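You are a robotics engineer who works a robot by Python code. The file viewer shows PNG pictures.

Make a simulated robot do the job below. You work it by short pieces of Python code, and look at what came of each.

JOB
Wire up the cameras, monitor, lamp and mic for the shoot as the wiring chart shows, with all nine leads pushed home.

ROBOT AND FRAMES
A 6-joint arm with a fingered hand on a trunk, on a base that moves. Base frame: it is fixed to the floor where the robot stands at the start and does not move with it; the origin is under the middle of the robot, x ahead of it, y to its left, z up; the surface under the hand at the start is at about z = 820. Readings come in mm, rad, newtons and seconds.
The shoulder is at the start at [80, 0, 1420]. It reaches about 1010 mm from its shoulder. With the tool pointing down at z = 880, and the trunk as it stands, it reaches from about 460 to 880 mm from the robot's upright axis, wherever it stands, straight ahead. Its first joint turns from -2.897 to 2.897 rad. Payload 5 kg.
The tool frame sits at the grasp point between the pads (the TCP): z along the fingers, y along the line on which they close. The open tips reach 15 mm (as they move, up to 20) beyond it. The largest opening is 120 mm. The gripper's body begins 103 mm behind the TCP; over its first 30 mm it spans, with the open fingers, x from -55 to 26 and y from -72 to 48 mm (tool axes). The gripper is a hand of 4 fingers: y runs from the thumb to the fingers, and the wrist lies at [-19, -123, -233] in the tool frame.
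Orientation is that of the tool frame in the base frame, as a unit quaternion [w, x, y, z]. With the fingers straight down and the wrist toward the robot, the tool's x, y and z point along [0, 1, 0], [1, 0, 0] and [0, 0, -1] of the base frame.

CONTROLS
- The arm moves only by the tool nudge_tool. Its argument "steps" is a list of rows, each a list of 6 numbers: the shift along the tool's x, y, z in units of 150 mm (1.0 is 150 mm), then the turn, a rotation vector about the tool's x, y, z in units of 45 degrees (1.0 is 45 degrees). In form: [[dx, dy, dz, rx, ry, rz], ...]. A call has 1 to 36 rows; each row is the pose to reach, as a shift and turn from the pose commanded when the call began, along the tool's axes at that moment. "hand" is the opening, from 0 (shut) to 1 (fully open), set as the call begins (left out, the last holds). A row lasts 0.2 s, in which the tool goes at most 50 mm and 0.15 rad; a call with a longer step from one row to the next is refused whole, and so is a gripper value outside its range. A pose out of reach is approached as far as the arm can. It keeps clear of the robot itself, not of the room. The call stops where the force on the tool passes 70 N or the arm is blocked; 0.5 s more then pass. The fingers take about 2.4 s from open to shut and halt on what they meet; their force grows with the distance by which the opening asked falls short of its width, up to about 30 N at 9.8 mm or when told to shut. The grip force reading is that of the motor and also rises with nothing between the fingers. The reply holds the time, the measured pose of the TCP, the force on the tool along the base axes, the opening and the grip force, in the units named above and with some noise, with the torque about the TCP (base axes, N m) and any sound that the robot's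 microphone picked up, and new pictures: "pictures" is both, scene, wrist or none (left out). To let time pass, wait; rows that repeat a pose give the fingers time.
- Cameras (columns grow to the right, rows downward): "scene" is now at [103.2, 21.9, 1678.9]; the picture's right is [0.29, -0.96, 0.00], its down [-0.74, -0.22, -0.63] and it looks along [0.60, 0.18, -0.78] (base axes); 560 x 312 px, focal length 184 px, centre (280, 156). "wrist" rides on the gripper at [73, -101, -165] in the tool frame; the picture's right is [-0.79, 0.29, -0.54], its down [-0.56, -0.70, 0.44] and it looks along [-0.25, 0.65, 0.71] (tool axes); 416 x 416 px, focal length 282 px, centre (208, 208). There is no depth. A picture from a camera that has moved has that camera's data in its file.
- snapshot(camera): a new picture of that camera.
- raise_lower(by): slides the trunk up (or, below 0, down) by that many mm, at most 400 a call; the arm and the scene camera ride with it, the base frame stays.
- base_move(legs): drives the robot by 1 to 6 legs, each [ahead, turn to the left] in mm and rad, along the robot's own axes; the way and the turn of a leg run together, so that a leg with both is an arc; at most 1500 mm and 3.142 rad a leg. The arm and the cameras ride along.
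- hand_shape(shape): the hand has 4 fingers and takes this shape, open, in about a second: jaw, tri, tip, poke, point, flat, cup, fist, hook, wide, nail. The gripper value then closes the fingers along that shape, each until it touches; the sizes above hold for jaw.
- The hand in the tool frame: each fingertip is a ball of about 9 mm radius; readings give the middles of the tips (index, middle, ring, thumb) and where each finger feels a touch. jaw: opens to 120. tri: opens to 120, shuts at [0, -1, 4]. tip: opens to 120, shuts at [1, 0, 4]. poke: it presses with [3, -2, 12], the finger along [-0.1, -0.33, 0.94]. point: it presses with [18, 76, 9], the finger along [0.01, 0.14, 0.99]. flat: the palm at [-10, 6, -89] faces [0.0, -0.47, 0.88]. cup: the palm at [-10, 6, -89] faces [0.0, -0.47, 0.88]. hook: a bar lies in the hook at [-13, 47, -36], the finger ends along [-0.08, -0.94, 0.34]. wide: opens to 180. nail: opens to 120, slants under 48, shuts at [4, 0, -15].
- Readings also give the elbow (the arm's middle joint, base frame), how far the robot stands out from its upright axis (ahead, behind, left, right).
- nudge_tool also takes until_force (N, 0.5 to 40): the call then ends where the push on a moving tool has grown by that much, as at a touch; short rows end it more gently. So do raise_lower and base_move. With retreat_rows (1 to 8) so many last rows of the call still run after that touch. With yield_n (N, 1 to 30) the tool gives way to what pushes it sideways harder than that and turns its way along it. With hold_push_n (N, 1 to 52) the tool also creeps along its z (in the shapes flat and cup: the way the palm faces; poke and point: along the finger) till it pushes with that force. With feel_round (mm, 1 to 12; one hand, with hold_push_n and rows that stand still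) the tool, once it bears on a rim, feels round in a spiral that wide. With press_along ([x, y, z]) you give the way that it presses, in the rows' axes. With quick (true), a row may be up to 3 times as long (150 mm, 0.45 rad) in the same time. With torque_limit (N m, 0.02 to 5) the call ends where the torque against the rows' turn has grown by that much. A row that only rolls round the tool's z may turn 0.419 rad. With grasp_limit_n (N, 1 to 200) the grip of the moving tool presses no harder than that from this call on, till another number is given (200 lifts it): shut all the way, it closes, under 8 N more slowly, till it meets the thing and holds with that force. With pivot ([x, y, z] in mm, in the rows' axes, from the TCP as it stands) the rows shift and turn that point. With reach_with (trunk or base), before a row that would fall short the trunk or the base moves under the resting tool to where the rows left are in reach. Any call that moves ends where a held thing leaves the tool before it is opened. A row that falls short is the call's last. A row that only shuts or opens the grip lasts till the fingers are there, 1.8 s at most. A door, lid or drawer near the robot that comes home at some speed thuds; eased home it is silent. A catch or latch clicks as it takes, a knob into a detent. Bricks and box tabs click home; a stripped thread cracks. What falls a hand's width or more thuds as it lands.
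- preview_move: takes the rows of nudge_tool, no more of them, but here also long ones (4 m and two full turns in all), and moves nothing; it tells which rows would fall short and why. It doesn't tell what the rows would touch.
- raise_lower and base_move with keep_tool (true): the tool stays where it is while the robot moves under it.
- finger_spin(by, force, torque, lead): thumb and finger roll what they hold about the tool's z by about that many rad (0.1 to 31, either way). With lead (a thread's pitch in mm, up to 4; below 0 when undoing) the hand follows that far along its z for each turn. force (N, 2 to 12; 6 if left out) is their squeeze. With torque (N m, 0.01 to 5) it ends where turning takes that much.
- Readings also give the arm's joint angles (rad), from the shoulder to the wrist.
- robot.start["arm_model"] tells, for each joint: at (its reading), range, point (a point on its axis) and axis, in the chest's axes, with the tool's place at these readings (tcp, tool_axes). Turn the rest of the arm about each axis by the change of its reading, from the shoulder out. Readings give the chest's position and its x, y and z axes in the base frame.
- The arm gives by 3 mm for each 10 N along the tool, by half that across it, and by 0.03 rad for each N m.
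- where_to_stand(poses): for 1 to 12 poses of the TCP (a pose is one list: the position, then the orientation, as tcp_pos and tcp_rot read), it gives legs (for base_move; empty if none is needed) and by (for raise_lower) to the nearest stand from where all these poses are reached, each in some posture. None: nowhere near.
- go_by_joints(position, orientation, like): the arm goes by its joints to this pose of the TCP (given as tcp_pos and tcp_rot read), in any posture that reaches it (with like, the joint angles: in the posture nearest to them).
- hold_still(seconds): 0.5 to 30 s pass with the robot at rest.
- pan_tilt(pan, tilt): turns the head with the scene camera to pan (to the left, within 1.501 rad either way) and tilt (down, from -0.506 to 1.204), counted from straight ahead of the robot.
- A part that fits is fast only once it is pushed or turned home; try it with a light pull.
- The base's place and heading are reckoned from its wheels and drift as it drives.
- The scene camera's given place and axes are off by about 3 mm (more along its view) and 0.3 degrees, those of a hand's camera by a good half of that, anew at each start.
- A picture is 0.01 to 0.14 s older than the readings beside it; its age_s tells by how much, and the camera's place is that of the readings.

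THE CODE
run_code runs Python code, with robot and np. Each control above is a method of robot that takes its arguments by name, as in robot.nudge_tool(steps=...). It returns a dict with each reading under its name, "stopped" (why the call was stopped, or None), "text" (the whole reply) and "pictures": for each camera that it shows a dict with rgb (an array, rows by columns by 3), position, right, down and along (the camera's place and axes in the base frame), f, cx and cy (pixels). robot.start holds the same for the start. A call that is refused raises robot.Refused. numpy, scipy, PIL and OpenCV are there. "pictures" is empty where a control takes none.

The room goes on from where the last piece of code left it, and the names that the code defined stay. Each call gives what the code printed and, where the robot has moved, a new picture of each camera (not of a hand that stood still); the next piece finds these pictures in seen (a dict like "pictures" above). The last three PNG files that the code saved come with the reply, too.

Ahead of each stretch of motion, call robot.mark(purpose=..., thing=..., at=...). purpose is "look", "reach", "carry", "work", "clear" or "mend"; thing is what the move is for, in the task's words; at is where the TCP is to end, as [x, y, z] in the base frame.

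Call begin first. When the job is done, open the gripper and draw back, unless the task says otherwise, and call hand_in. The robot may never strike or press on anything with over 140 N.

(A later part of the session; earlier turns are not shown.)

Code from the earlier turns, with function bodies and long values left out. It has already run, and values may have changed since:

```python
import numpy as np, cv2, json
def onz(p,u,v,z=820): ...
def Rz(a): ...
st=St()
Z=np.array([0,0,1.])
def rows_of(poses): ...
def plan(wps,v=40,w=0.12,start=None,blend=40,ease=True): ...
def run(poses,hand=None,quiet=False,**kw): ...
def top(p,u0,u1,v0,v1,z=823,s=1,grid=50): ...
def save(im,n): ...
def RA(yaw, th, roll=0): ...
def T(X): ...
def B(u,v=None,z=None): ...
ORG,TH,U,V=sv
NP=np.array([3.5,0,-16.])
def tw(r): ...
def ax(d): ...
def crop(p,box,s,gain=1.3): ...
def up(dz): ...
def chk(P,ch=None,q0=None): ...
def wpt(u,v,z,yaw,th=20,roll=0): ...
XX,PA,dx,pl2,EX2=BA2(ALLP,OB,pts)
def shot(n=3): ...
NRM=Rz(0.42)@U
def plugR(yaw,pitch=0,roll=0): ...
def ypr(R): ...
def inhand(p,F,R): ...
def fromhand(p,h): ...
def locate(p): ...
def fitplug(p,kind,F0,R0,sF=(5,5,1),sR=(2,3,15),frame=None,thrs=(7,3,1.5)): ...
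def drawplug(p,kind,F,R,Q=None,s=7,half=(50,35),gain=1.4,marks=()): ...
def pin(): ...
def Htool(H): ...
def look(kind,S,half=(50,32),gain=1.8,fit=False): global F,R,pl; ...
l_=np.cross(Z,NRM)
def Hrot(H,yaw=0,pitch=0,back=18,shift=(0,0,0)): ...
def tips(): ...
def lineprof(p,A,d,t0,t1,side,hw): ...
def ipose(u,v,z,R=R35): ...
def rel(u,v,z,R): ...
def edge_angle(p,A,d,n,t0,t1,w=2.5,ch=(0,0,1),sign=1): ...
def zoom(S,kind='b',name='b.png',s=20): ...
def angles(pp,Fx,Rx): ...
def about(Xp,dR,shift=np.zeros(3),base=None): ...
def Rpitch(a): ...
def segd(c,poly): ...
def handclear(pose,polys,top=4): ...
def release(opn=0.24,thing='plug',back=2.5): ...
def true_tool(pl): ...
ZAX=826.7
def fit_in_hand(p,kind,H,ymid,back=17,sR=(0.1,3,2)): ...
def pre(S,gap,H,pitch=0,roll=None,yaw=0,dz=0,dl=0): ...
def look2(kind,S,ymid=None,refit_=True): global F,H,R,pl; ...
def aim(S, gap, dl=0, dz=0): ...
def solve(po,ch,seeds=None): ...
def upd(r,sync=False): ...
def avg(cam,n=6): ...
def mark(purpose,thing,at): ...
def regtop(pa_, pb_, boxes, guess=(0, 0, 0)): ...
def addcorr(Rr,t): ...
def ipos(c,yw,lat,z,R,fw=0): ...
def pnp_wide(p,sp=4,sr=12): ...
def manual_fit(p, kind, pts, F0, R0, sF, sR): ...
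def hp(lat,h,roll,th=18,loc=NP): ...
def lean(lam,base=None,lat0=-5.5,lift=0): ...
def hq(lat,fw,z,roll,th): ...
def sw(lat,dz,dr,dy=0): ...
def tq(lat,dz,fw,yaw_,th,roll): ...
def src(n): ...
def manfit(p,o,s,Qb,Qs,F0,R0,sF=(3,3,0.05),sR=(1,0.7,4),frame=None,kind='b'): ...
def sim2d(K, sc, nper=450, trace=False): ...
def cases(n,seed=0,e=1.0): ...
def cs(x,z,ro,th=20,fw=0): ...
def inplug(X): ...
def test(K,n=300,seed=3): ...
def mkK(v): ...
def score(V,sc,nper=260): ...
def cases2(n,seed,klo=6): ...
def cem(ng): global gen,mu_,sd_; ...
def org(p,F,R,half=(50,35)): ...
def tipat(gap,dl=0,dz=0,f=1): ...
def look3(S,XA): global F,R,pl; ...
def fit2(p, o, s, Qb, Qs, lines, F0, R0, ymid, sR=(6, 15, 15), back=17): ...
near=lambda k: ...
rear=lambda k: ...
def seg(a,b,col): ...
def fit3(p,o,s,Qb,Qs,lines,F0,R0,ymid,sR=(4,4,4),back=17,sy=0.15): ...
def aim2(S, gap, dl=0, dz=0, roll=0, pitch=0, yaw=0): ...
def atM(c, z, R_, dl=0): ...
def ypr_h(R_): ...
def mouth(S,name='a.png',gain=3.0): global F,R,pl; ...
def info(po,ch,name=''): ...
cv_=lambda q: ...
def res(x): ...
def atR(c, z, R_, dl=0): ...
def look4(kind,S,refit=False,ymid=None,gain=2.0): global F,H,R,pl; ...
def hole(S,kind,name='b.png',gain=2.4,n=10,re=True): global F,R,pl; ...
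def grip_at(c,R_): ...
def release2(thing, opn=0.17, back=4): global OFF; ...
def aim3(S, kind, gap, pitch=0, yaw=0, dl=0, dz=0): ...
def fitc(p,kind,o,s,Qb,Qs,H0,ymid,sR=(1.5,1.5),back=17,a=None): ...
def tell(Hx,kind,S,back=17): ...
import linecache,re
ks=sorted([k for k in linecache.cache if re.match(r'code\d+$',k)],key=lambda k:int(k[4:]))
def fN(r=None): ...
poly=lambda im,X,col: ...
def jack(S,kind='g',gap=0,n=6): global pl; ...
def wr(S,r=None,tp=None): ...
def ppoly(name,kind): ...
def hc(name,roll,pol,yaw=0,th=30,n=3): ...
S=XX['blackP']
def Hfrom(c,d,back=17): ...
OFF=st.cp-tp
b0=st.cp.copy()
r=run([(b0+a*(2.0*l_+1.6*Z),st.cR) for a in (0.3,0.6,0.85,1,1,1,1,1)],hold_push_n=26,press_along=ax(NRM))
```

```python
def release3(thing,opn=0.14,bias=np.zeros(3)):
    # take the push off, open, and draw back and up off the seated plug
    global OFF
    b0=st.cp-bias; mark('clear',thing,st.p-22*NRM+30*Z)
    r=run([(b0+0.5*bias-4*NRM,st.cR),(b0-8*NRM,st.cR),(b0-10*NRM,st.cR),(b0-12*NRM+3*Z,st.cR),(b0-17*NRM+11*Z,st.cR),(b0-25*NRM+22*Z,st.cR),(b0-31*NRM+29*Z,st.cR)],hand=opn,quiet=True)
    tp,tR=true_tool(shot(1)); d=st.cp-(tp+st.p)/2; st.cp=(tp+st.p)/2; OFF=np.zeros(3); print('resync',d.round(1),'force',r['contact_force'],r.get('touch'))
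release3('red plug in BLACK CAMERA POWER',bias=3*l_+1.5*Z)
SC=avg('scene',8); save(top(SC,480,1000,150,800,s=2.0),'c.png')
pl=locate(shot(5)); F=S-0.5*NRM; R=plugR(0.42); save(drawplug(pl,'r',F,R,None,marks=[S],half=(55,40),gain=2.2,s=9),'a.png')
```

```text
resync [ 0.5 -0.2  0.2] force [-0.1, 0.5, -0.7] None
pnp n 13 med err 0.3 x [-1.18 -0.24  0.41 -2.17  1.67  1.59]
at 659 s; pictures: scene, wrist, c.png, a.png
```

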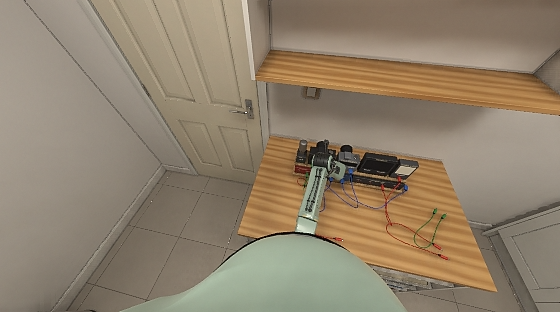

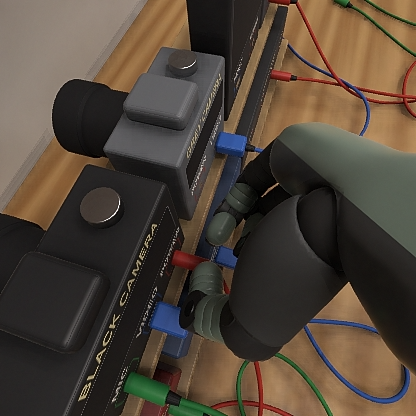

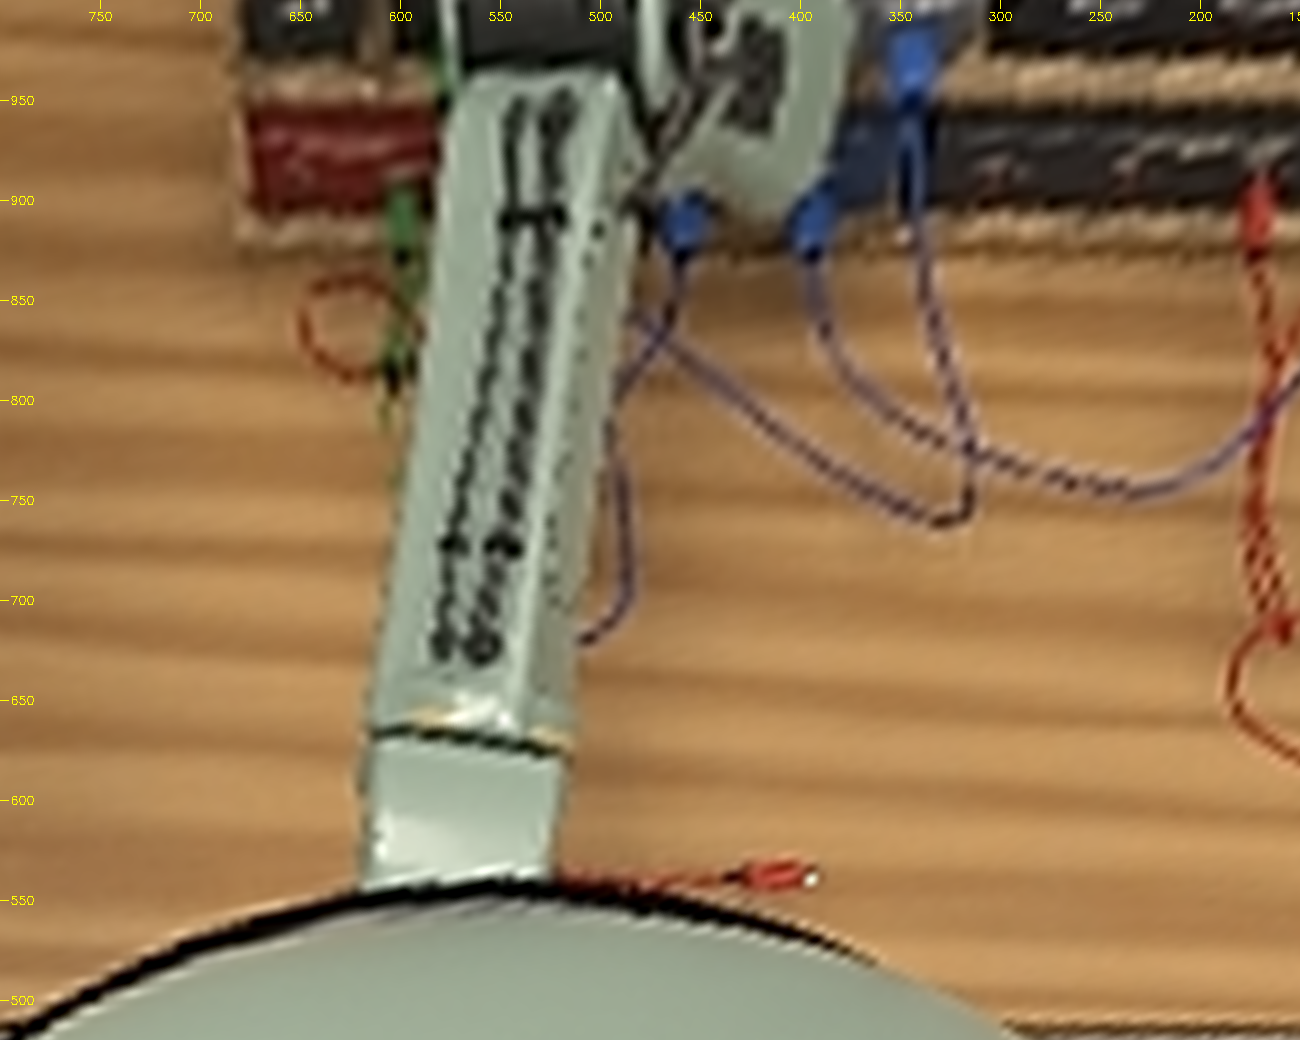

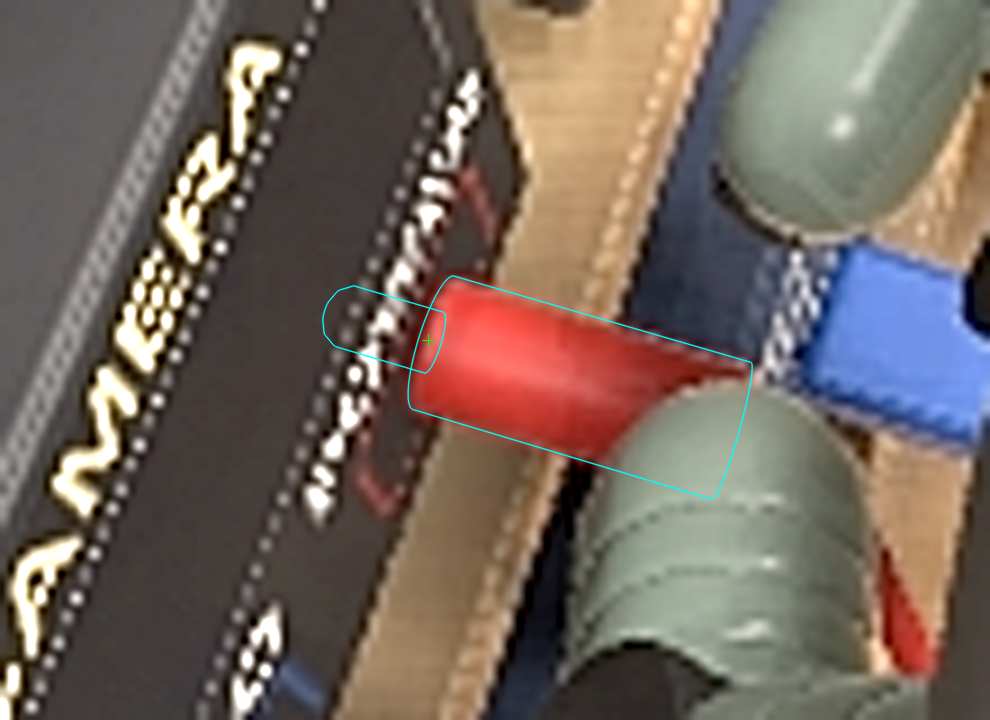

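```python
print([ (round(j['range'][0],2),round(j['range'][1],2)) for j in robot.start['arm_model']['joints']] if 'joints' in robot.start['arm_model'] else robot.start['arm_model'])
print(T(st.chest[0]))
for nm,u in (('r4',523),('r3',563)):
  for dz in (0,60):
    for yaw in (-90,-84,-78):
      for th in (22,28):
        q=solve(wpt(u,412,831,yaw,th),up(dz)); print(nm,dz,yaw,th,None if q is None else q.round(2))
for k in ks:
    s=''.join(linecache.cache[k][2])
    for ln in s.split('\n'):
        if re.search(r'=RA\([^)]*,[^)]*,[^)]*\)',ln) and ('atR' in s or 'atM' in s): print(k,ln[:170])
```

```text
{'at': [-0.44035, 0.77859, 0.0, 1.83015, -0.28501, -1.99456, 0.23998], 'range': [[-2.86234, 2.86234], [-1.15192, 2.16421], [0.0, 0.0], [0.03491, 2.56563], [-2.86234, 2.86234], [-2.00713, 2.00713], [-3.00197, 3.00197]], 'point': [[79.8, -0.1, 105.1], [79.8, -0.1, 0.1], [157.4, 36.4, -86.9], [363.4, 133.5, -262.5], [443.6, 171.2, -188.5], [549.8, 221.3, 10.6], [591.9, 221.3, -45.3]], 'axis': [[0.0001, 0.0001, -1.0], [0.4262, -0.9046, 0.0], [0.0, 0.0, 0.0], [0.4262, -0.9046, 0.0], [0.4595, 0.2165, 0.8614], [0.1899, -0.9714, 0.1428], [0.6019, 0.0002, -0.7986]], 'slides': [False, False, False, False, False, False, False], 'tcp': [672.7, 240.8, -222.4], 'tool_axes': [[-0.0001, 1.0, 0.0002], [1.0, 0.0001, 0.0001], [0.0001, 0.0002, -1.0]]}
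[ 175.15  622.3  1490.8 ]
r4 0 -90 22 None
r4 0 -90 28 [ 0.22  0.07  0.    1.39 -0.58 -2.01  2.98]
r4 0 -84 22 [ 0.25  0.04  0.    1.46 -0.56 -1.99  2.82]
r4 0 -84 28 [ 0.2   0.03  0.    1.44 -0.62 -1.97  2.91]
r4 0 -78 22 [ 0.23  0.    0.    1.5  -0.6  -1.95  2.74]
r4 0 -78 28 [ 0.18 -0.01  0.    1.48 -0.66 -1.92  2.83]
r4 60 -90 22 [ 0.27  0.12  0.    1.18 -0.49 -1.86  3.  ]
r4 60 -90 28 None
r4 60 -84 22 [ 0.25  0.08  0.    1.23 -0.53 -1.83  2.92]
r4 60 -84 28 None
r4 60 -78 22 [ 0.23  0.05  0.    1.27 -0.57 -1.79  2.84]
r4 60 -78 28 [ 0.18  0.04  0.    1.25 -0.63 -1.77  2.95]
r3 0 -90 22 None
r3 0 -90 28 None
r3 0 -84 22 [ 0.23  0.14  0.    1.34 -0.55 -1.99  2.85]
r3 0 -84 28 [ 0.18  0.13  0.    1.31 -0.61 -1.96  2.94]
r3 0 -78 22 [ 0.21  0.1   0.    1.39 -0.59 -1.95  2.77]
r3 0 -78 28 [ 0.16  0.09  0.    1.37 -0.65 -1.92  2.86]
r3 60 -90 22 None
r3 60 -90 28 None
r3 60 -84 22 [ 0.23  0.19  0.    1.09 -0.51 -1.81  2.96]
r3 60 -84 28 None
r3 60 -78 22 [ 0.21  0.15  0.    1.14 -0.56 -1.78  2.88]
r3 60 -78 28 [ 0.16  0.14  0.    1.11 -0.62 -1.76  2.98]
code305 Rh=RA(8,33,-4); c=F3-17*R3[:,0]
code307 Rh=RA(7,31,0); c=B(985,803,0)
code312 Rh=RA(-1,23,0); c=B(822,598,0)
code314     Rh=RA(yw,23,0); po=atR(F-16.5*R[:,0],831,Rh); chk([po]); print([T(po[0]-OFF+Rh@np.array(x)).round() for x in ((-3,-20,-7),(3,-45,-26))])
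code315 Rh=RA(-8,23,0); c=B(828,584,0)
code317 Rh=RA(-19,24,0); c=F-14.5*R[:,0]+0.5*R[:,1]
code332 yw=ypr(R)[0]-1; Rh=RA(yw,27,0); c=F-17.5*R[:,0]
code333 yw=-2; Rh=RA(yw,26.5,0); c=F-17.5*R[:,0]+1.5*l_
at 659 s; pictures: none, as the robot has not moved
```

```python
e=wpt(516,413,880,-85,25)
P=plan([wpt(800,475,975,-15,29,10),wpt(640,435,950,-60,26,2),e],v=45,w=0.13,blend=45); qs=chk(P); print(qs[:,5].min(),qs[:,6].max())
pv=robot.preview_move(steps=rows_of(P+[wpt(512,413,848,-85,25),wpt(536,413,848,-85,25),wpt(523,413,831,-85,25)])); print(pv['text'][:500])
```

```text
n 13 worst 27.9 qend [0.23, 0.01, 0.0, 1.63, -0.63, -2.01, 2.78] maxstep 0.11
clear [('thk', 'black', 36, 0), ('dip', 'grey', 43, 0), ('dip', 'black', 49, 0), ('dip', 'shelfb', 53, 0)]
-2.00713 2.7759676710481487
would fall short: row 9, 10, 11, 12, 13, 14, 15 (row 9: joint 5 at its end (1 is at the shoulder); short by 16.0 mm and 0.07 rad; another posture of the arm reaches the last pose; with reach_with the robot looks for a place from which the rows are in reach)
fingertips at the last pose, as now bent (base frame): [[542.0, 352.0, 831.0], [564.0, 383.0, 861.0], [568.0, 407.0, 861.0], [578.0, 355.0, 831.0]]
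at 659 s; pictures: scene, wrist
```

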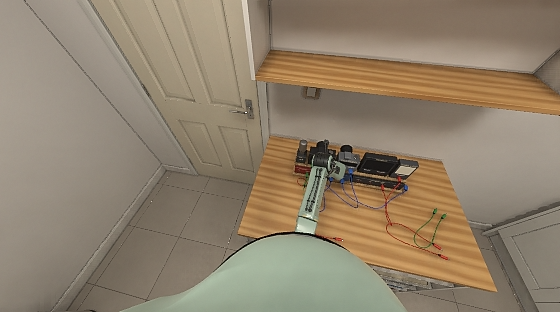

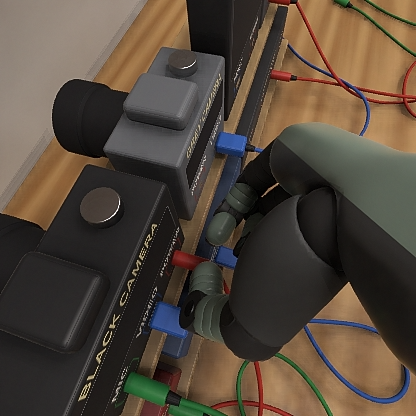

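```python
for dz in (35,50):
  for yaw,th in ((-84,24),(-82,25),(-85,22)):
    ch=up(dz); out=[]
    for u,z in ((516,876),(512,849),(536,849),(523,831),(563,831),(590,831)):
        q=solve(wpt(u,413,z,yaw,th),ch); out.append(None if q is None else (round(q[5],2),round(q[6],2)))
    print(dz,yaw,th,[None if o is None else tuple(map(float,o)) for o in out])
info(wpt(865,311,858,0,30,15),up(50),'5V'); info(wpt(865,248,858,0,30,0),up(50),'9V')
```

```text
35 -84 24 [None, (-1.94, 2.87), (-1.94, 2.89), (-1.89, 2.91), (-1.88, 2.94), (-1.86, 2.97)]
35 -82 25 [(-1.99, 2.81), (-1.92, 2.86), (-1.92, 2.88), (-1.88, 2.9), (-1.87, 2.93), (-1.85, 2.96)]
35 -85 22 [None, (-1.96, 2.85), (-1.95, 2.87), (-1.91, 2.89), (-1.89, 2.93), (-1.88, 2.95)]
50 -84 24 [(-1.97, 2.85), (-1.9, 2.9), (-1.9, 2.92), (-1.85, 2.94), (-1.84, 2.97), (-1.82, 3.0)]
50 -82 25 [(-1.96, 2.84), (-1.89, 2.89), (-1.88, 2.91), (-1.84, 2.93), (-1.82, 2.96), (-1.8, 2.99)]
50 -85 22 [(-1.99, 2.83), (-1.92, 2.88), (-1.91, 2.9), (-1.87, 2.92), (-1.85, 2.95), (-1.83, 2.98)]
5V [ 0.46  0.49  0.    0.78 -0.29 -0.71  1.51] clear [('thk', 'low', 10, 0), ('dip', 'board', 11, 0), ('dip', 'low', 12, 0)]
9V [ 0.48  0.59  0.    0.51 -0.82 -0.5   1.88] clear [('thk', 'low', 10, 0), ('dip', 'low', 12, 0), ('thk', 'board', 18, 0)]
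at 659 s; pictures: none, as the robot has not moved
```

```python
e=wpt(516,413,874,-83,24)
mark('reach','red lead plug for BANK 5 V',e[0])
p0=st.chest[0].copy(); r=robot.raise_lower(by=44); upd(r); st.cp=st.cp+44*Z; print(T(st.chest[0]),T(st.p),T(st.cp))
P=plan([wpt(770,470,975,-15,29,8),wpt(620,432,910,-58,25,1),e],v=45,w=0.13,blend=45); qs=chk(P); print(qs[:,5].min(),qs[:,6].max())
pv=robot.preview_move(steps=rows_of(P+[wpt(512,413,848,-83,24),wpt(536,413,848,-83,24),wpt(523,413,831,-83,24)])); print(pv['text'][:300])
if pv['text'].startswith('every'):
    r=run(P,hand=0.42); print(r['fingertips'],tips())
    pw=shot(6); save(crop(pw,(0,0,416,416),2.4,1.4),'a.png')
```

```text
[ 175.3   621.82 1533.9 ] [884.08 493.81 984.  ] [883.02 495.08 985.26]
n 13 worst 0.0 qend [0.23, 0.01, 0.0, 1.48, -0.59, -1.98, 2.83] maxstep 0.11
clear [('thk', 'black', 40, 0), ('dip', 'grey', 47, 0), ('ring', 'table', 50, 12), ('thk', 'table', 51, 12)]
-1.9795666669161318 2.8304468267158662
every row is in reach
fingertips at the last pose, as now bent (base frame): [[542.0, 350.0, 831.0], [564.0, 382.0, 862.0], [566.0, 406.0, 861.0], [578.0, 354.0, 831.0]]
clock: 663.3 | tcp_pos: [552.7, 349.2, 857.7] | contact_force: [0.2, -0.2, 0.7] | ft_torque: [0.0, 0.02, 0.02] | width: 50.1 | finger_force: 0.1 | joint angles: [0.234, 0.016, 0.0, 1.478, -0.595, -1.974, 2.827] | joints allow a turn about the tool's z of: [0.175, -1.396]
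[[1.4, 34.9, -12.9], [-10.9, -4.4, -56.4], [-32.8, -7.6, -65.1], [1.9, -34.9, -13.9]] [[482.9, 407.2, 870.0], [518.4, 440.8, 904.7], [518.6, 464.6, 903.7], [552.2, 415.7, 871.2]]
at 663 s; pictures: scene, wrist, a.png
```

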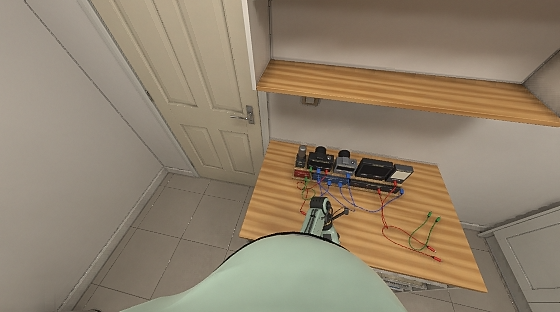

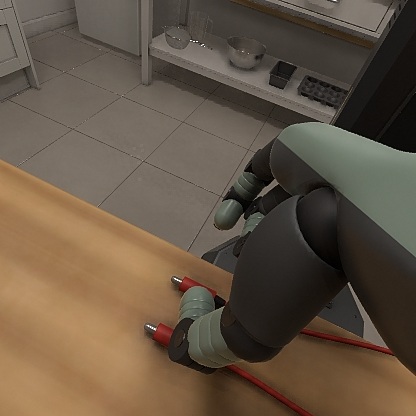

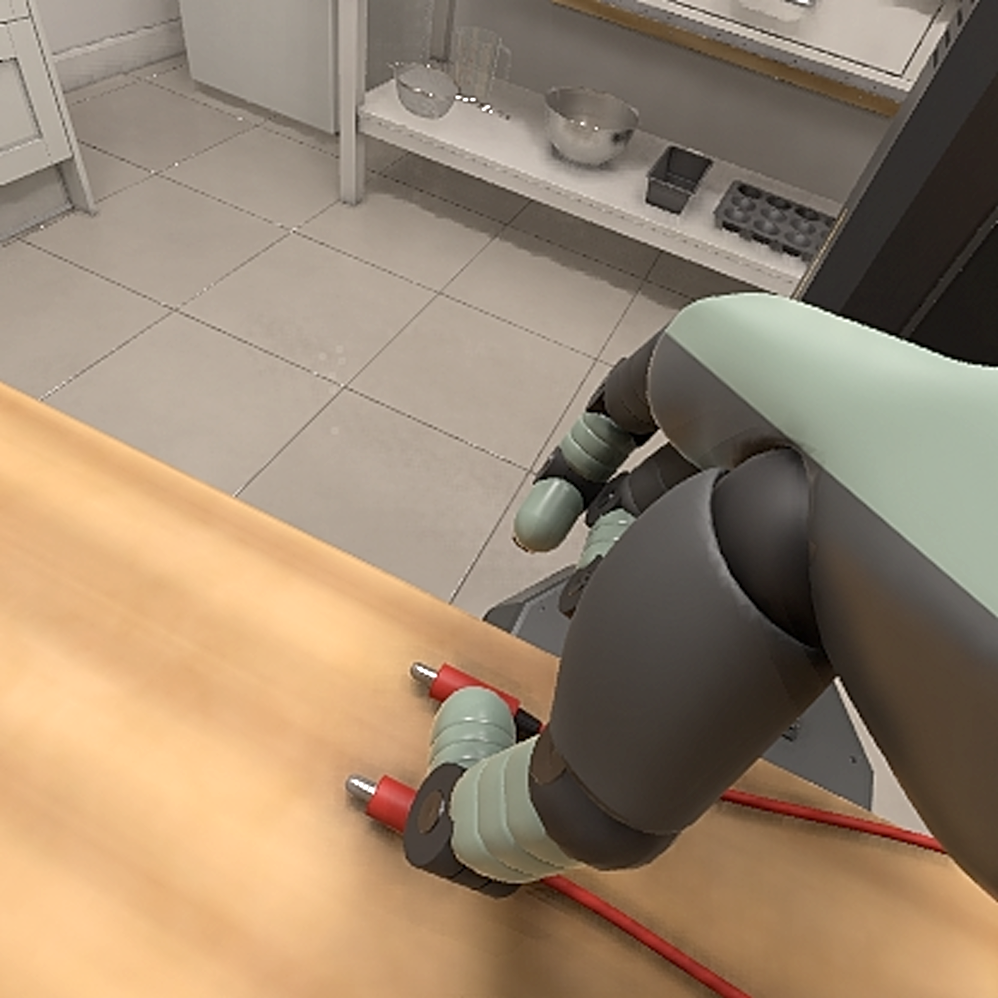

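```python
res={}
for nm,F0 in (('r4',B(523,396,ZAX)),('r3',B(563,397,ZAX))):
    F,R,Q,e_=fitplug(pw,'r',F0,plugR(-89),sF=(4,4,0.05),sR=(0.1,0.5,6),frame=np.eye(3),thrs=(7,4,2,1.2)); print(nm,T(F),ypr(R),e_,len(Q)); res[nm]=(F,R)
    save(drawplug(pw,'r',F,R,Q,half=(50,32),gain=1.4,s=9),nm+'.png')
print(T(onz(pw,232,367,823.5)),T(onz(pw,305,412,823.5)),T(onz(pw,305,333,823.5)),T(onz(pw,390,352,823.5)))
print([T(onz(pw,*x,821)).round(1) for x in ((0,160),(100,206),(180,247))])
```

```text
r4 [523.87 396.61 826.7 ] [-89.92  -0.13  -0.  ] 0.33504323319677143 82
r3 [563.44 397.15 826.7 ] [-88.65  -0.24   0.  ] 0.4770929878244157 90
[559.94 453.94 823.5 ] [563.   507.11 823.5 ] [513.26 497.52 823.5 ] [495.67 563.39 823.5 ]
[array([492.5, 179.7, 821. ]), array([490. , 293.6, 821. ]), array([492. , 378.5, 821. ])]
at 663 s; pictures: r4.png, r3.png
```

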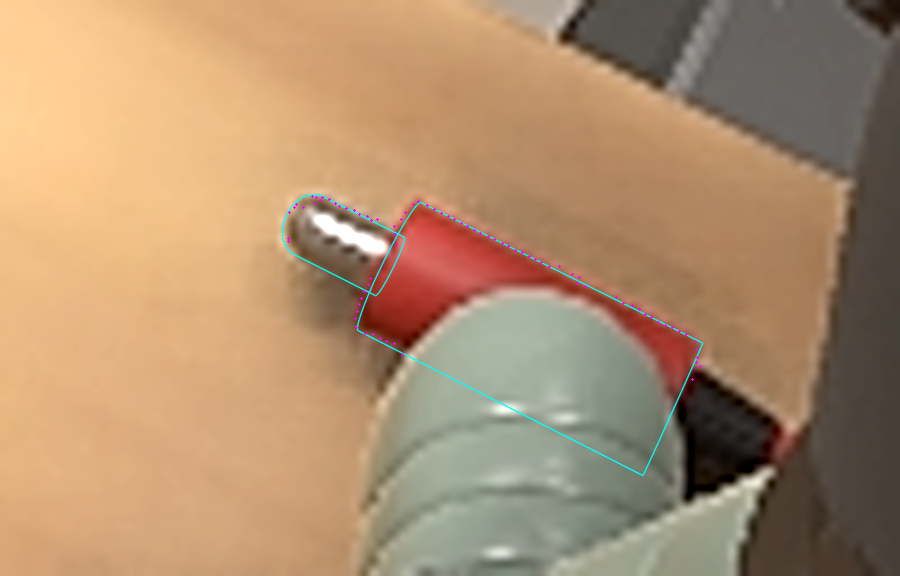

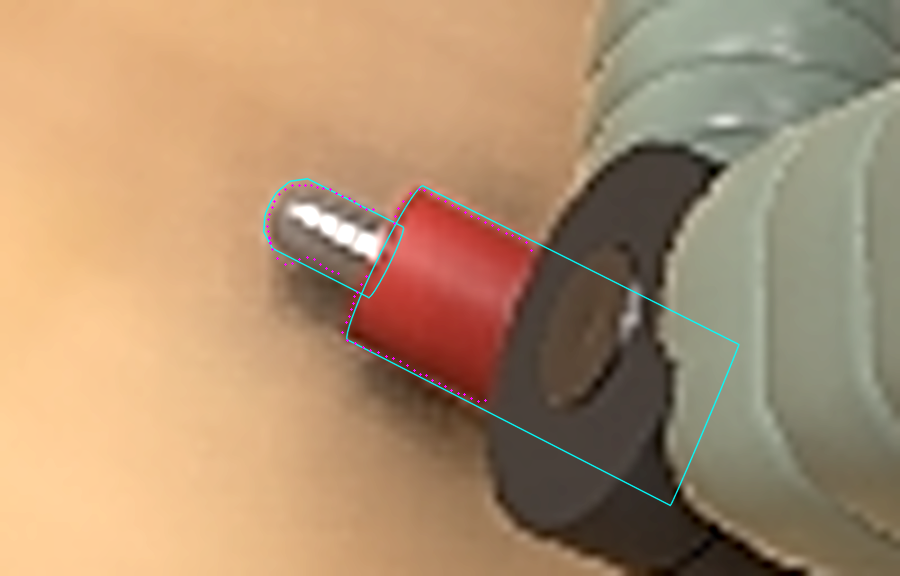

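```python
F,R=res['r3']; c=F-17.5*R[:,0]; Rg=RA(-83,24); OFF=np.zeros(3)
mark('reach','red lead plug for BANK 5 V',atR(c+16*U,830,Rg)[0])
P=plan([atR(c+2*U,858,Rg),atR(c+3.5*U,843,Rg)],v=22,blend=12,ease=False); chk(P+[atR(c+17*U,830,Rg)])
r=run(P,hand=0.18,quiet=True); print(pin(),tips())
r=run([atR(c+3.5*U,838,Rg),atR(c+5*U,835.5,Rg),atR(c+9*U,833.8,Rg),atR(c+13*U,832,Rg),atR(c+16*U,830.6,Rg),atR(c+17*U,829.5,Rg)],until_force=3); print('down',pin().round(1),tw(r))
pw=shot(6); F,R,Q,e_=fitplug(pw,'r',F+12*U,R,sF=(6,6,0.05),sR=(0.1,0.5,8),frame=np.eye(3),thrs=(12,7,3,1.5)); print(T(F),ypr(R),e_,len(Q))
save(drawplug(pw,'r',F,R,Q,half=(60,50),gain=1.4,s=8),'a.png'); H=inhand(pw,F,R); t=Htool(H); print(t[0]-17*t[1][:,0],t[1][:,0])
```

```text
n 4 worst 0.0 qend [0.19, 0.21, 0.0, 1.1, -0.54, -1.84, 2.97] maxstep 0.11
clear [('ring', 'table', 6, 3), ('thk', 'table', 7, 3), ('dip', 'table', 9, 3), ('ringp', 'table', 9, 3)]
[565.89 414.2  843.83] [[547.6, 411.8, 844.3], [567.8, 444.2, 874.1], [568.3, 468.8, 874.5], [588.8, 418.0, 844.8]]
STOPPED stopped in row 3: the force on the tool changed by as much as was asked; the commanded pose now lies on the row's line, as far along as the tool got
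clock: 665.5 | tcp_pos: [602.0, 344.6, 821.5] | contact_force: [-0.1, 0.3, 1.8] | ft_torque: [0.01, 0.08, 0.03] | width: 22.7 | finger_force: 0.0 | touch: [[-1.8, 42.4, -15.4], -, -, -] | joint angles: [0.199, 0.169, 0.0, 1.18, -0.552, -1.873, 2.937] | joints allow a turn about the tool's z of: [0.0, -1.92] | stopped in row 3: the force on the tool changed by as much as was asked; the commanded pose now lies on the row's line, as far along as the tool got
down [567.2 411.7 837.5] [[524.5, 410.9, 834.9], None, None, None]
[562.94 399.17 826.7 ] [-92.61  -0.6   -0.03] 0.6546413915625844 77
[-3.17  2.44 -7.39] [0.9  0.17 0.41]
at 666 s; pictures: scene, wrist, a.png
```

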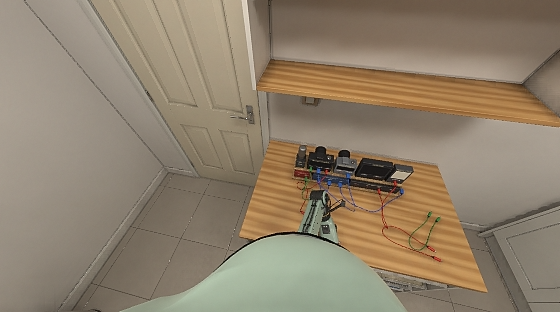

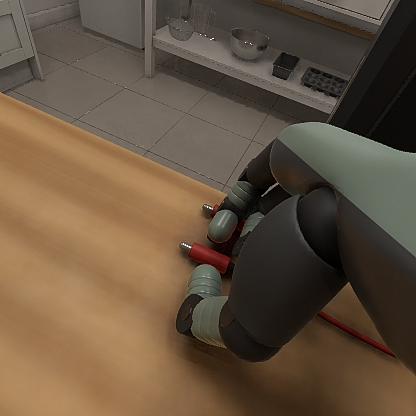

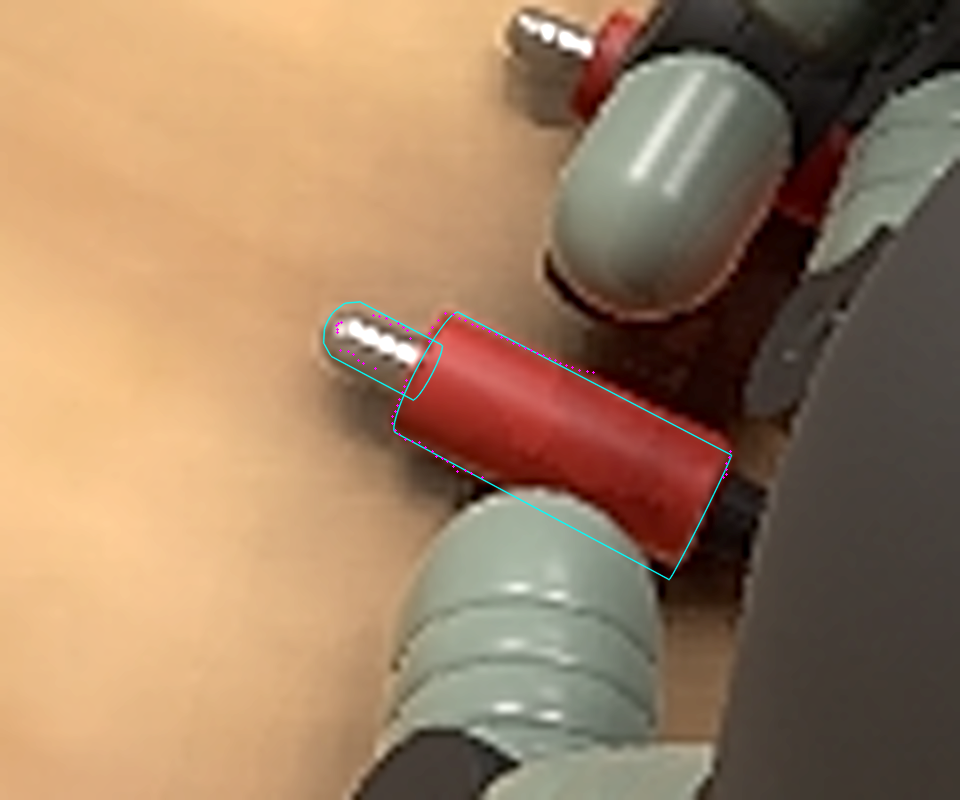

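```python
c=B(567.2,415.5,ZAX)
r=run([atR(c+a*U,z,Rg) for a,z in ((2.5,839),(7,838.4),(12,837.3),(16,835.6),(18.5,833.3),(19.5,831.2),(19.5,829.5))],until_force=3); print('down',pin().round(1),tw(r))
pw=shot(6); F,R,Q,e_=fitplug(pw,'r',B(578,398,ZAX),plugR(-85),sF=(6,6,0.05),sR=(0.1,0.5,8),frame=np.eye(3),thrs=(12,7,3,1.5)); print(T(F),ypr(R),e_,len(Q))
save(drawplug(pw,'r',F,R,Q,half=(60,55),gain=1.4,s=8),'a.png'); H=inhand(pw,F,R); t=Htool(H); print(t[0]-17*t[1][:,0],t[1][:,0])
```

```text
STOPPED stopped in row 7: the force on the tool changed by as much as was asked; the commanded pose now lies on the row's line, as far along as the tool got
clock: 667.8 | tcp_pos: [621.0, 347.4, 814.6] | contact_force: [-0.1, 0.9, 2.7] | ft_torque: [0.02, -0.06, 0.01] | width: 21.9 | finger_force: 0.0 | touch: [-, -, -, [-2.3, -17.6, -7.0]] | joint angles: [0.183, 0.227, 0.0, 1.08, -0.536, -1.841, 2.976] | joints allow a turn about the tool's z of: [0.0, -2.094] | stopped in row 7: the force on the tool changed by as much as was asked; the commanded pose now lies on the row's line, as far along as the tool got
down [585.7 416.6 830.6] [None, None, None, [603.0, 420.3, 820.1]]
[581.72 399.83 826.7 ] [-81.93  -0.22   0.01] 0.3946676729383096 138
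[  1.42   6.21 -12.97] [ 0.91 -0.02  0.41]
at 668 s; pictures: scene, wrist, a.png
```

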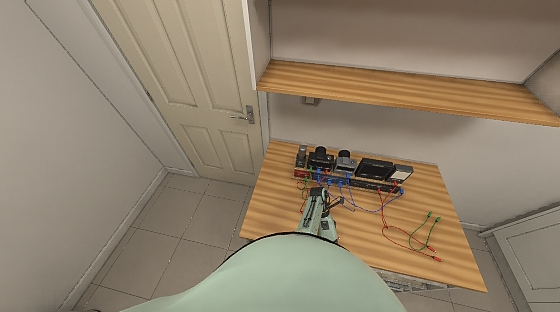

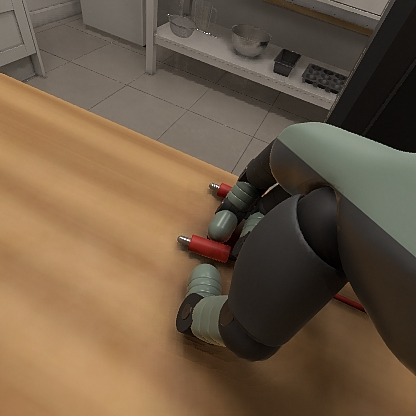

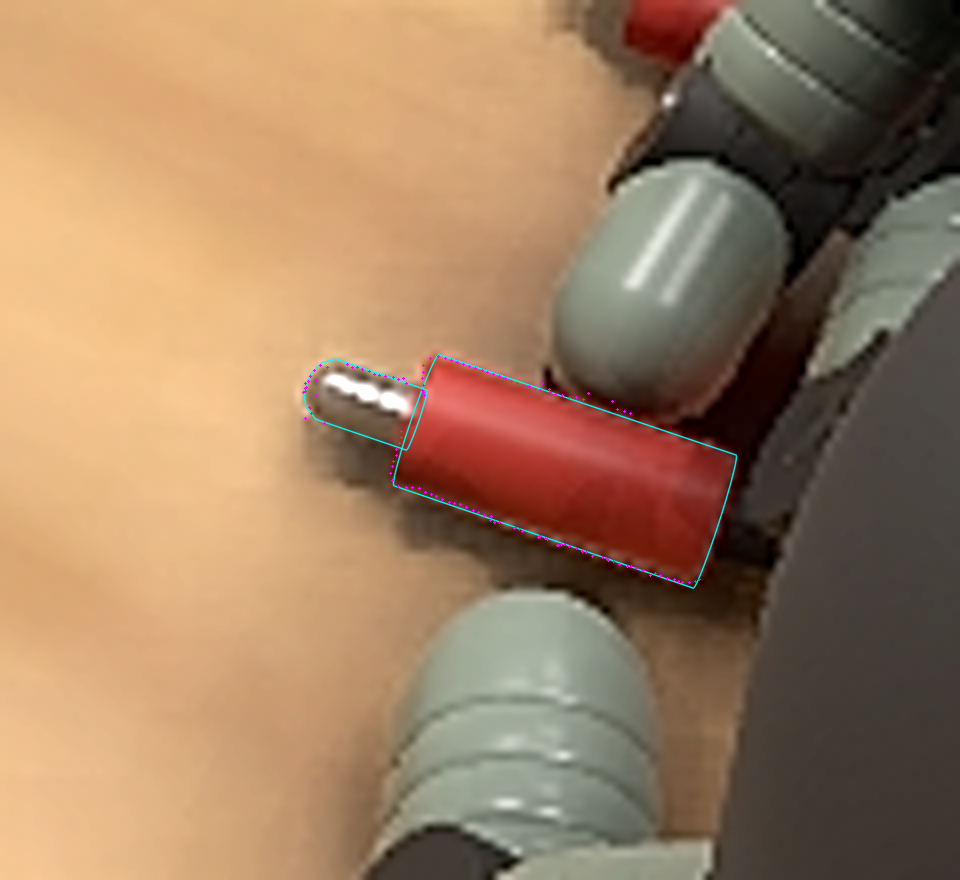

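```python
R2=Rz(2.5)@st.cR; npc=st.cp+st.cR@NP+1.5*st.cR[:,1]+0.6*V; b0=npc-R2@NP
r=run([(b0,R2)]*4,hand=0,grasp_limit_n=5,hold_push_n=3,press_along=ax(-Z)); print(tw(r))
S=XX['5V']; mark('carry','red lead plug to BANK 5 V',pre(S,27,H,roll=14)[0])
r=run([(st.cp+z*Z+a*U,st.cR) for z,a in ((3,0),(9,0),(17,2),(27,6),(38,12))],hand=0,grasp_limit_n=9); print(r['fingertips'],pin().round(1))
pw=shot(6); tch=[t for t in r['touch'] if t is not None]; ym=np.mean([t[1] for t in tch])+0.7; print(ym)
H,Q=fit_in_hand(pw,'r',Hfrom([1.2,-2.2,-13.1],[0.87,0.0,0.49]),ym); F,R=fromhand(pw,H); print(ypr(R))
save(drawplug(pw,'r',F,R,Q,half=(55,40),gain=1.4,s=9),'a.png'); SC=avg('scene',6); save(top(SC,520,1000,150,800,s=2.0),'c.png')
```

```text
clock: 669.2 | tcp_pos: [620.4, 347.2, 814.7] | contact_force: [0.3, 0.1, 1.4] | mean force: [-0.04, 0.02, 0.91] | ft_torque: [-0.01, -0.01, 0.01] | width: 7.3 | finger_force: 5.6 | touch: [[3.0, 3.1, -12.6], -, -, [1.5, -9.9, -12.9]] | joint angles: [0.176, 0.204, 0.0, 1.11, -0.552, -1.833, 2.946] | joints allow a turn about the tool's z of: [0.0, -1.92]
[[582.1, 414.8, 827.4], None, None, [594.7, 418.4, 827.1]]
clock: 670.7 | tcp_pos: [630.8, 346.3, 851.4] | contact_force: [-0.5, 0.1, -0.5] | ft_torque: [-0.02, -0.02, 0.01] | width: 3.0 | finger_force: 4.1 | touch: [[3.7, 3.3, -12.2], -, -, [3.2, -8.2, -12.3]] | joint angles: [0.175, 0.202, 0.0, 1.225, -0.571, -1.929, 2.883] | joints allow a turn about the tool's z of: [0.175, -1.92]
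[[5.9, 8.5, -14.3], [-11.3, -4.0, -68.9], [-33.6, -6.1, -76.9], [3.7, -15.2, -15.6]] [595.4 416.5 867.4]
-1.7499999999999998
depth by fingers 2.0
in tool [  2.3  -1.8 -11.2] [0.86 0.02 0.51] rms 0.41 123
[-81.75  -6.85   0.03]
at 671 s; pictures: scene, wrist, a.png, c.png
```

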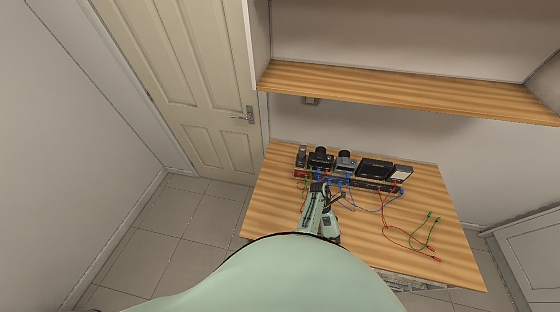

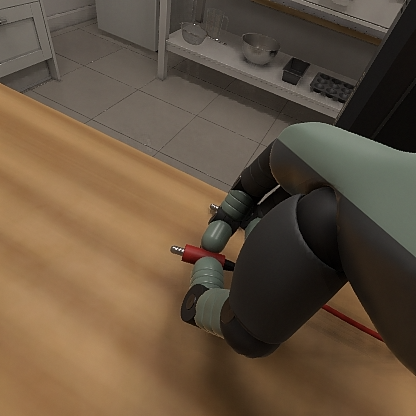

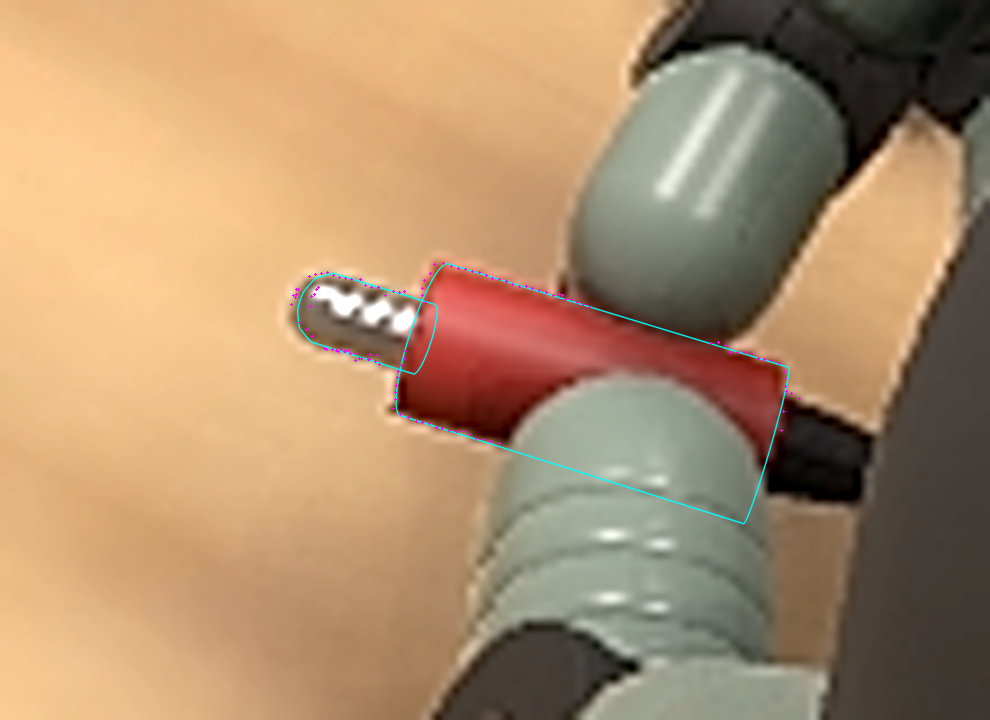

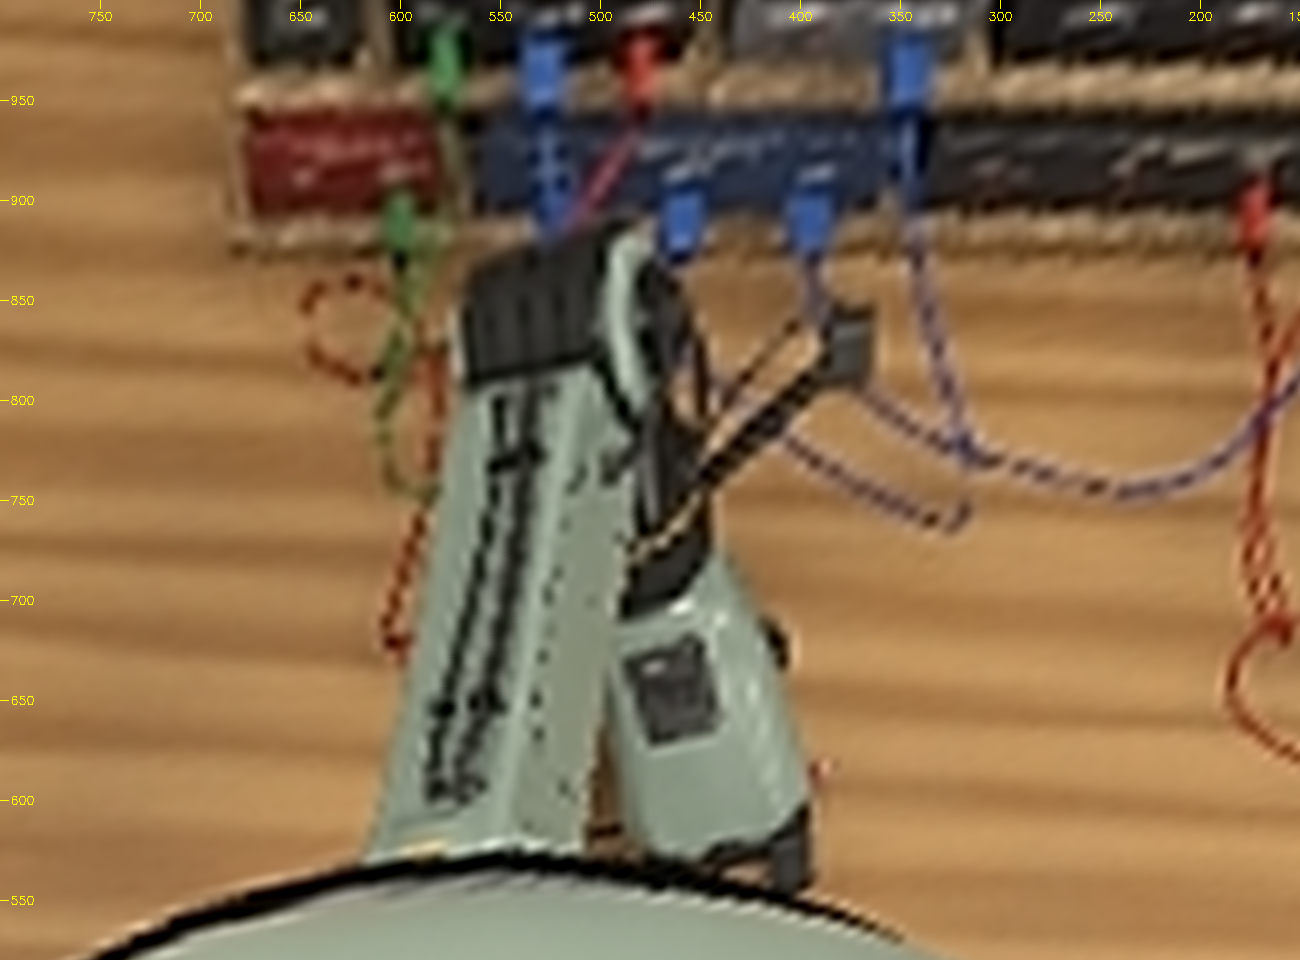

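```python
e=pre(S,25,H,roll=17)
P=plan([wpt(650,385,895,-60,26,3),wpt(745,285,905,-15,30,12),wpt(810,282,874,-2,31,17),e],v=34,w=0.12,blend=25); qs=chk(P)
pv=robot.preview_move(steps=rows_of(P)); print(pv['text'][:200])
if pv['text'].startswith('every'):
    r=run(P); print(r['fingertips'])
    look4('r',S); o=hole(S,'r',re=False)
```

```text
n 15 worst 0.0 qend [0.51, 0.39, 0.0, 0.97, -0.16, -0.78, 1.37] maxstep 0.15
clear [('ringp', 'table', 21, 14), ('ring', 'table', 24, 14), ('dip', 'table', 28, 14), ('dip', 'board', 30, 14)]
every row is in reach
fingertips at the last pose, as now bent (base frame): [[865.0, 207.0, 857.0], [822.0, 211.0, 897.0], [799.0, 217.0, 894.0], [863.0, 230.0, 864.0]]
clock: 674.3 | tcp_pos: [867.6, 219.0, 846.5] | contact_force: [-0.5, -0.4, -0.7] | ft_torque: [0.03, 0.01, 0.01] | width: 3.1 | finger_force: 3.6 | touch: [[3.9, 3.3, -11.6], -, -, [1.5, -7.1, -11.7]] | joint angles: [0.508, 0.396, 0.0, 0.963, -0.159, -0.785, 1.37] | joints allow a turn about the tool's z of: [0.873, -0.524]
[[5.3, 8.1, -14.3], [-11.2, -2.9, -67.4], [-33.6, -6.1, -76.9], [3.7, -15.2, -15.6]]
pnp n 18 med err 0.2 x [-0.32 -0.42  1.41 -0.65  3.19  3.12]
plug [856.3 311.3 856.7] [ 0.76 -0.29 17.26] tip to go: along 17.5 left -0.1 up 0.7
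[ 0.76 -0.29 17.26] tip to go: along 17.5 left -0.1 up 0.7
at 675 s; pictures: scene, wrist, a.png, b.png
```

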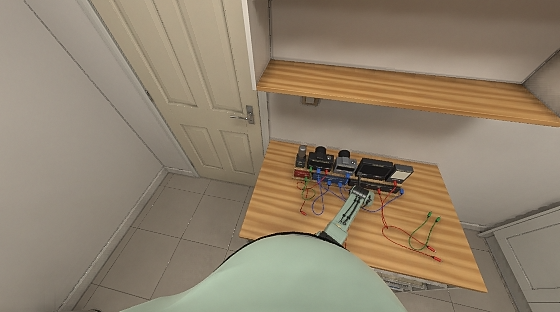

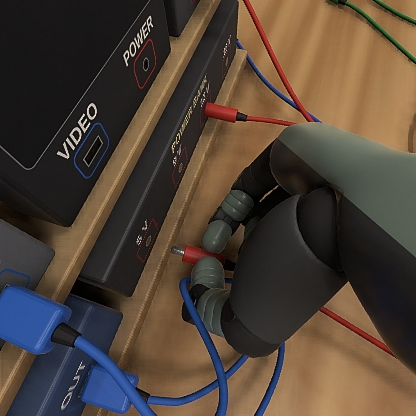

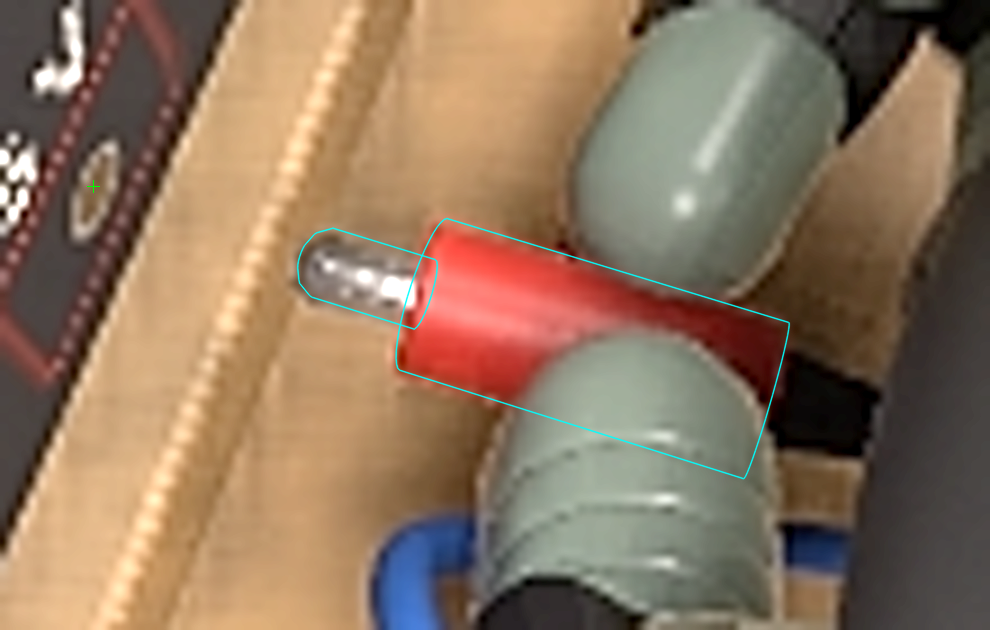

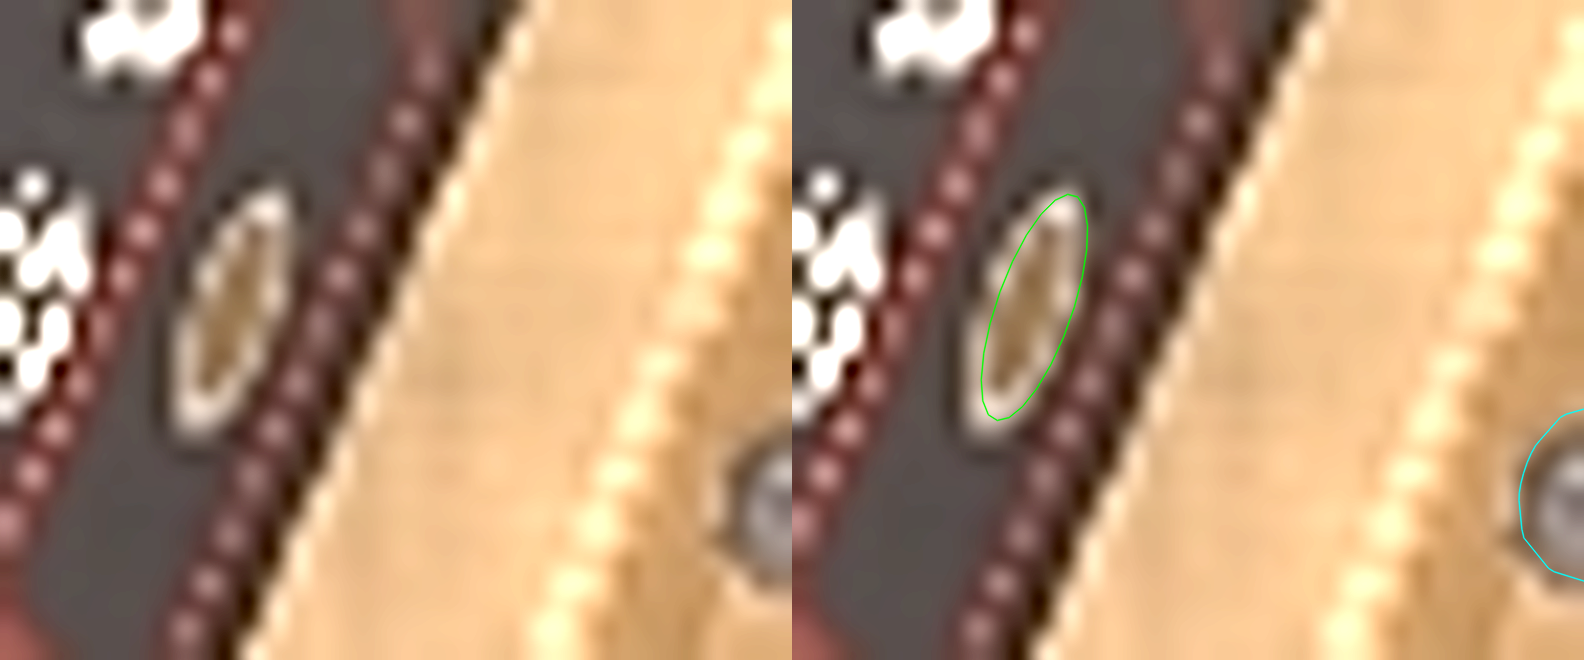

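```python
e=aim3(S,'r',3.5,dl=0.2)
P=plan([e],v=7,w=0.06,ease=False); r=run(P)
o=hole(S,'r')
```

```text
clock: 679.2 | tcp_pos: [882.0, 218.7, 846.6] | contact_force: [-0.9, -0.2, -1.2] | ft_torque: [0.01, 0.01, 0.02] | width: 3.1 | finger_force: 4.3 | touch: [[4.2, 2.9, -11.7], -, -, [2.6, -7.5, -12.3]] | joint angles: [0.49, 0.438, 0.0, 0.897, -0.18, -0.764, 1.41] | joints allow a turn about the tool's z of: [0.698, -0.524]
pnp n 17 med err 0.24 x [-0.67 -1.41  1.2   1.24  2.63  2.09]
[ 0.2  -0.23 17.3 ] tip to go: along 3.1 left -0.6 up 0.1
at 680 s; pictures: scene, wrist, b.png
```

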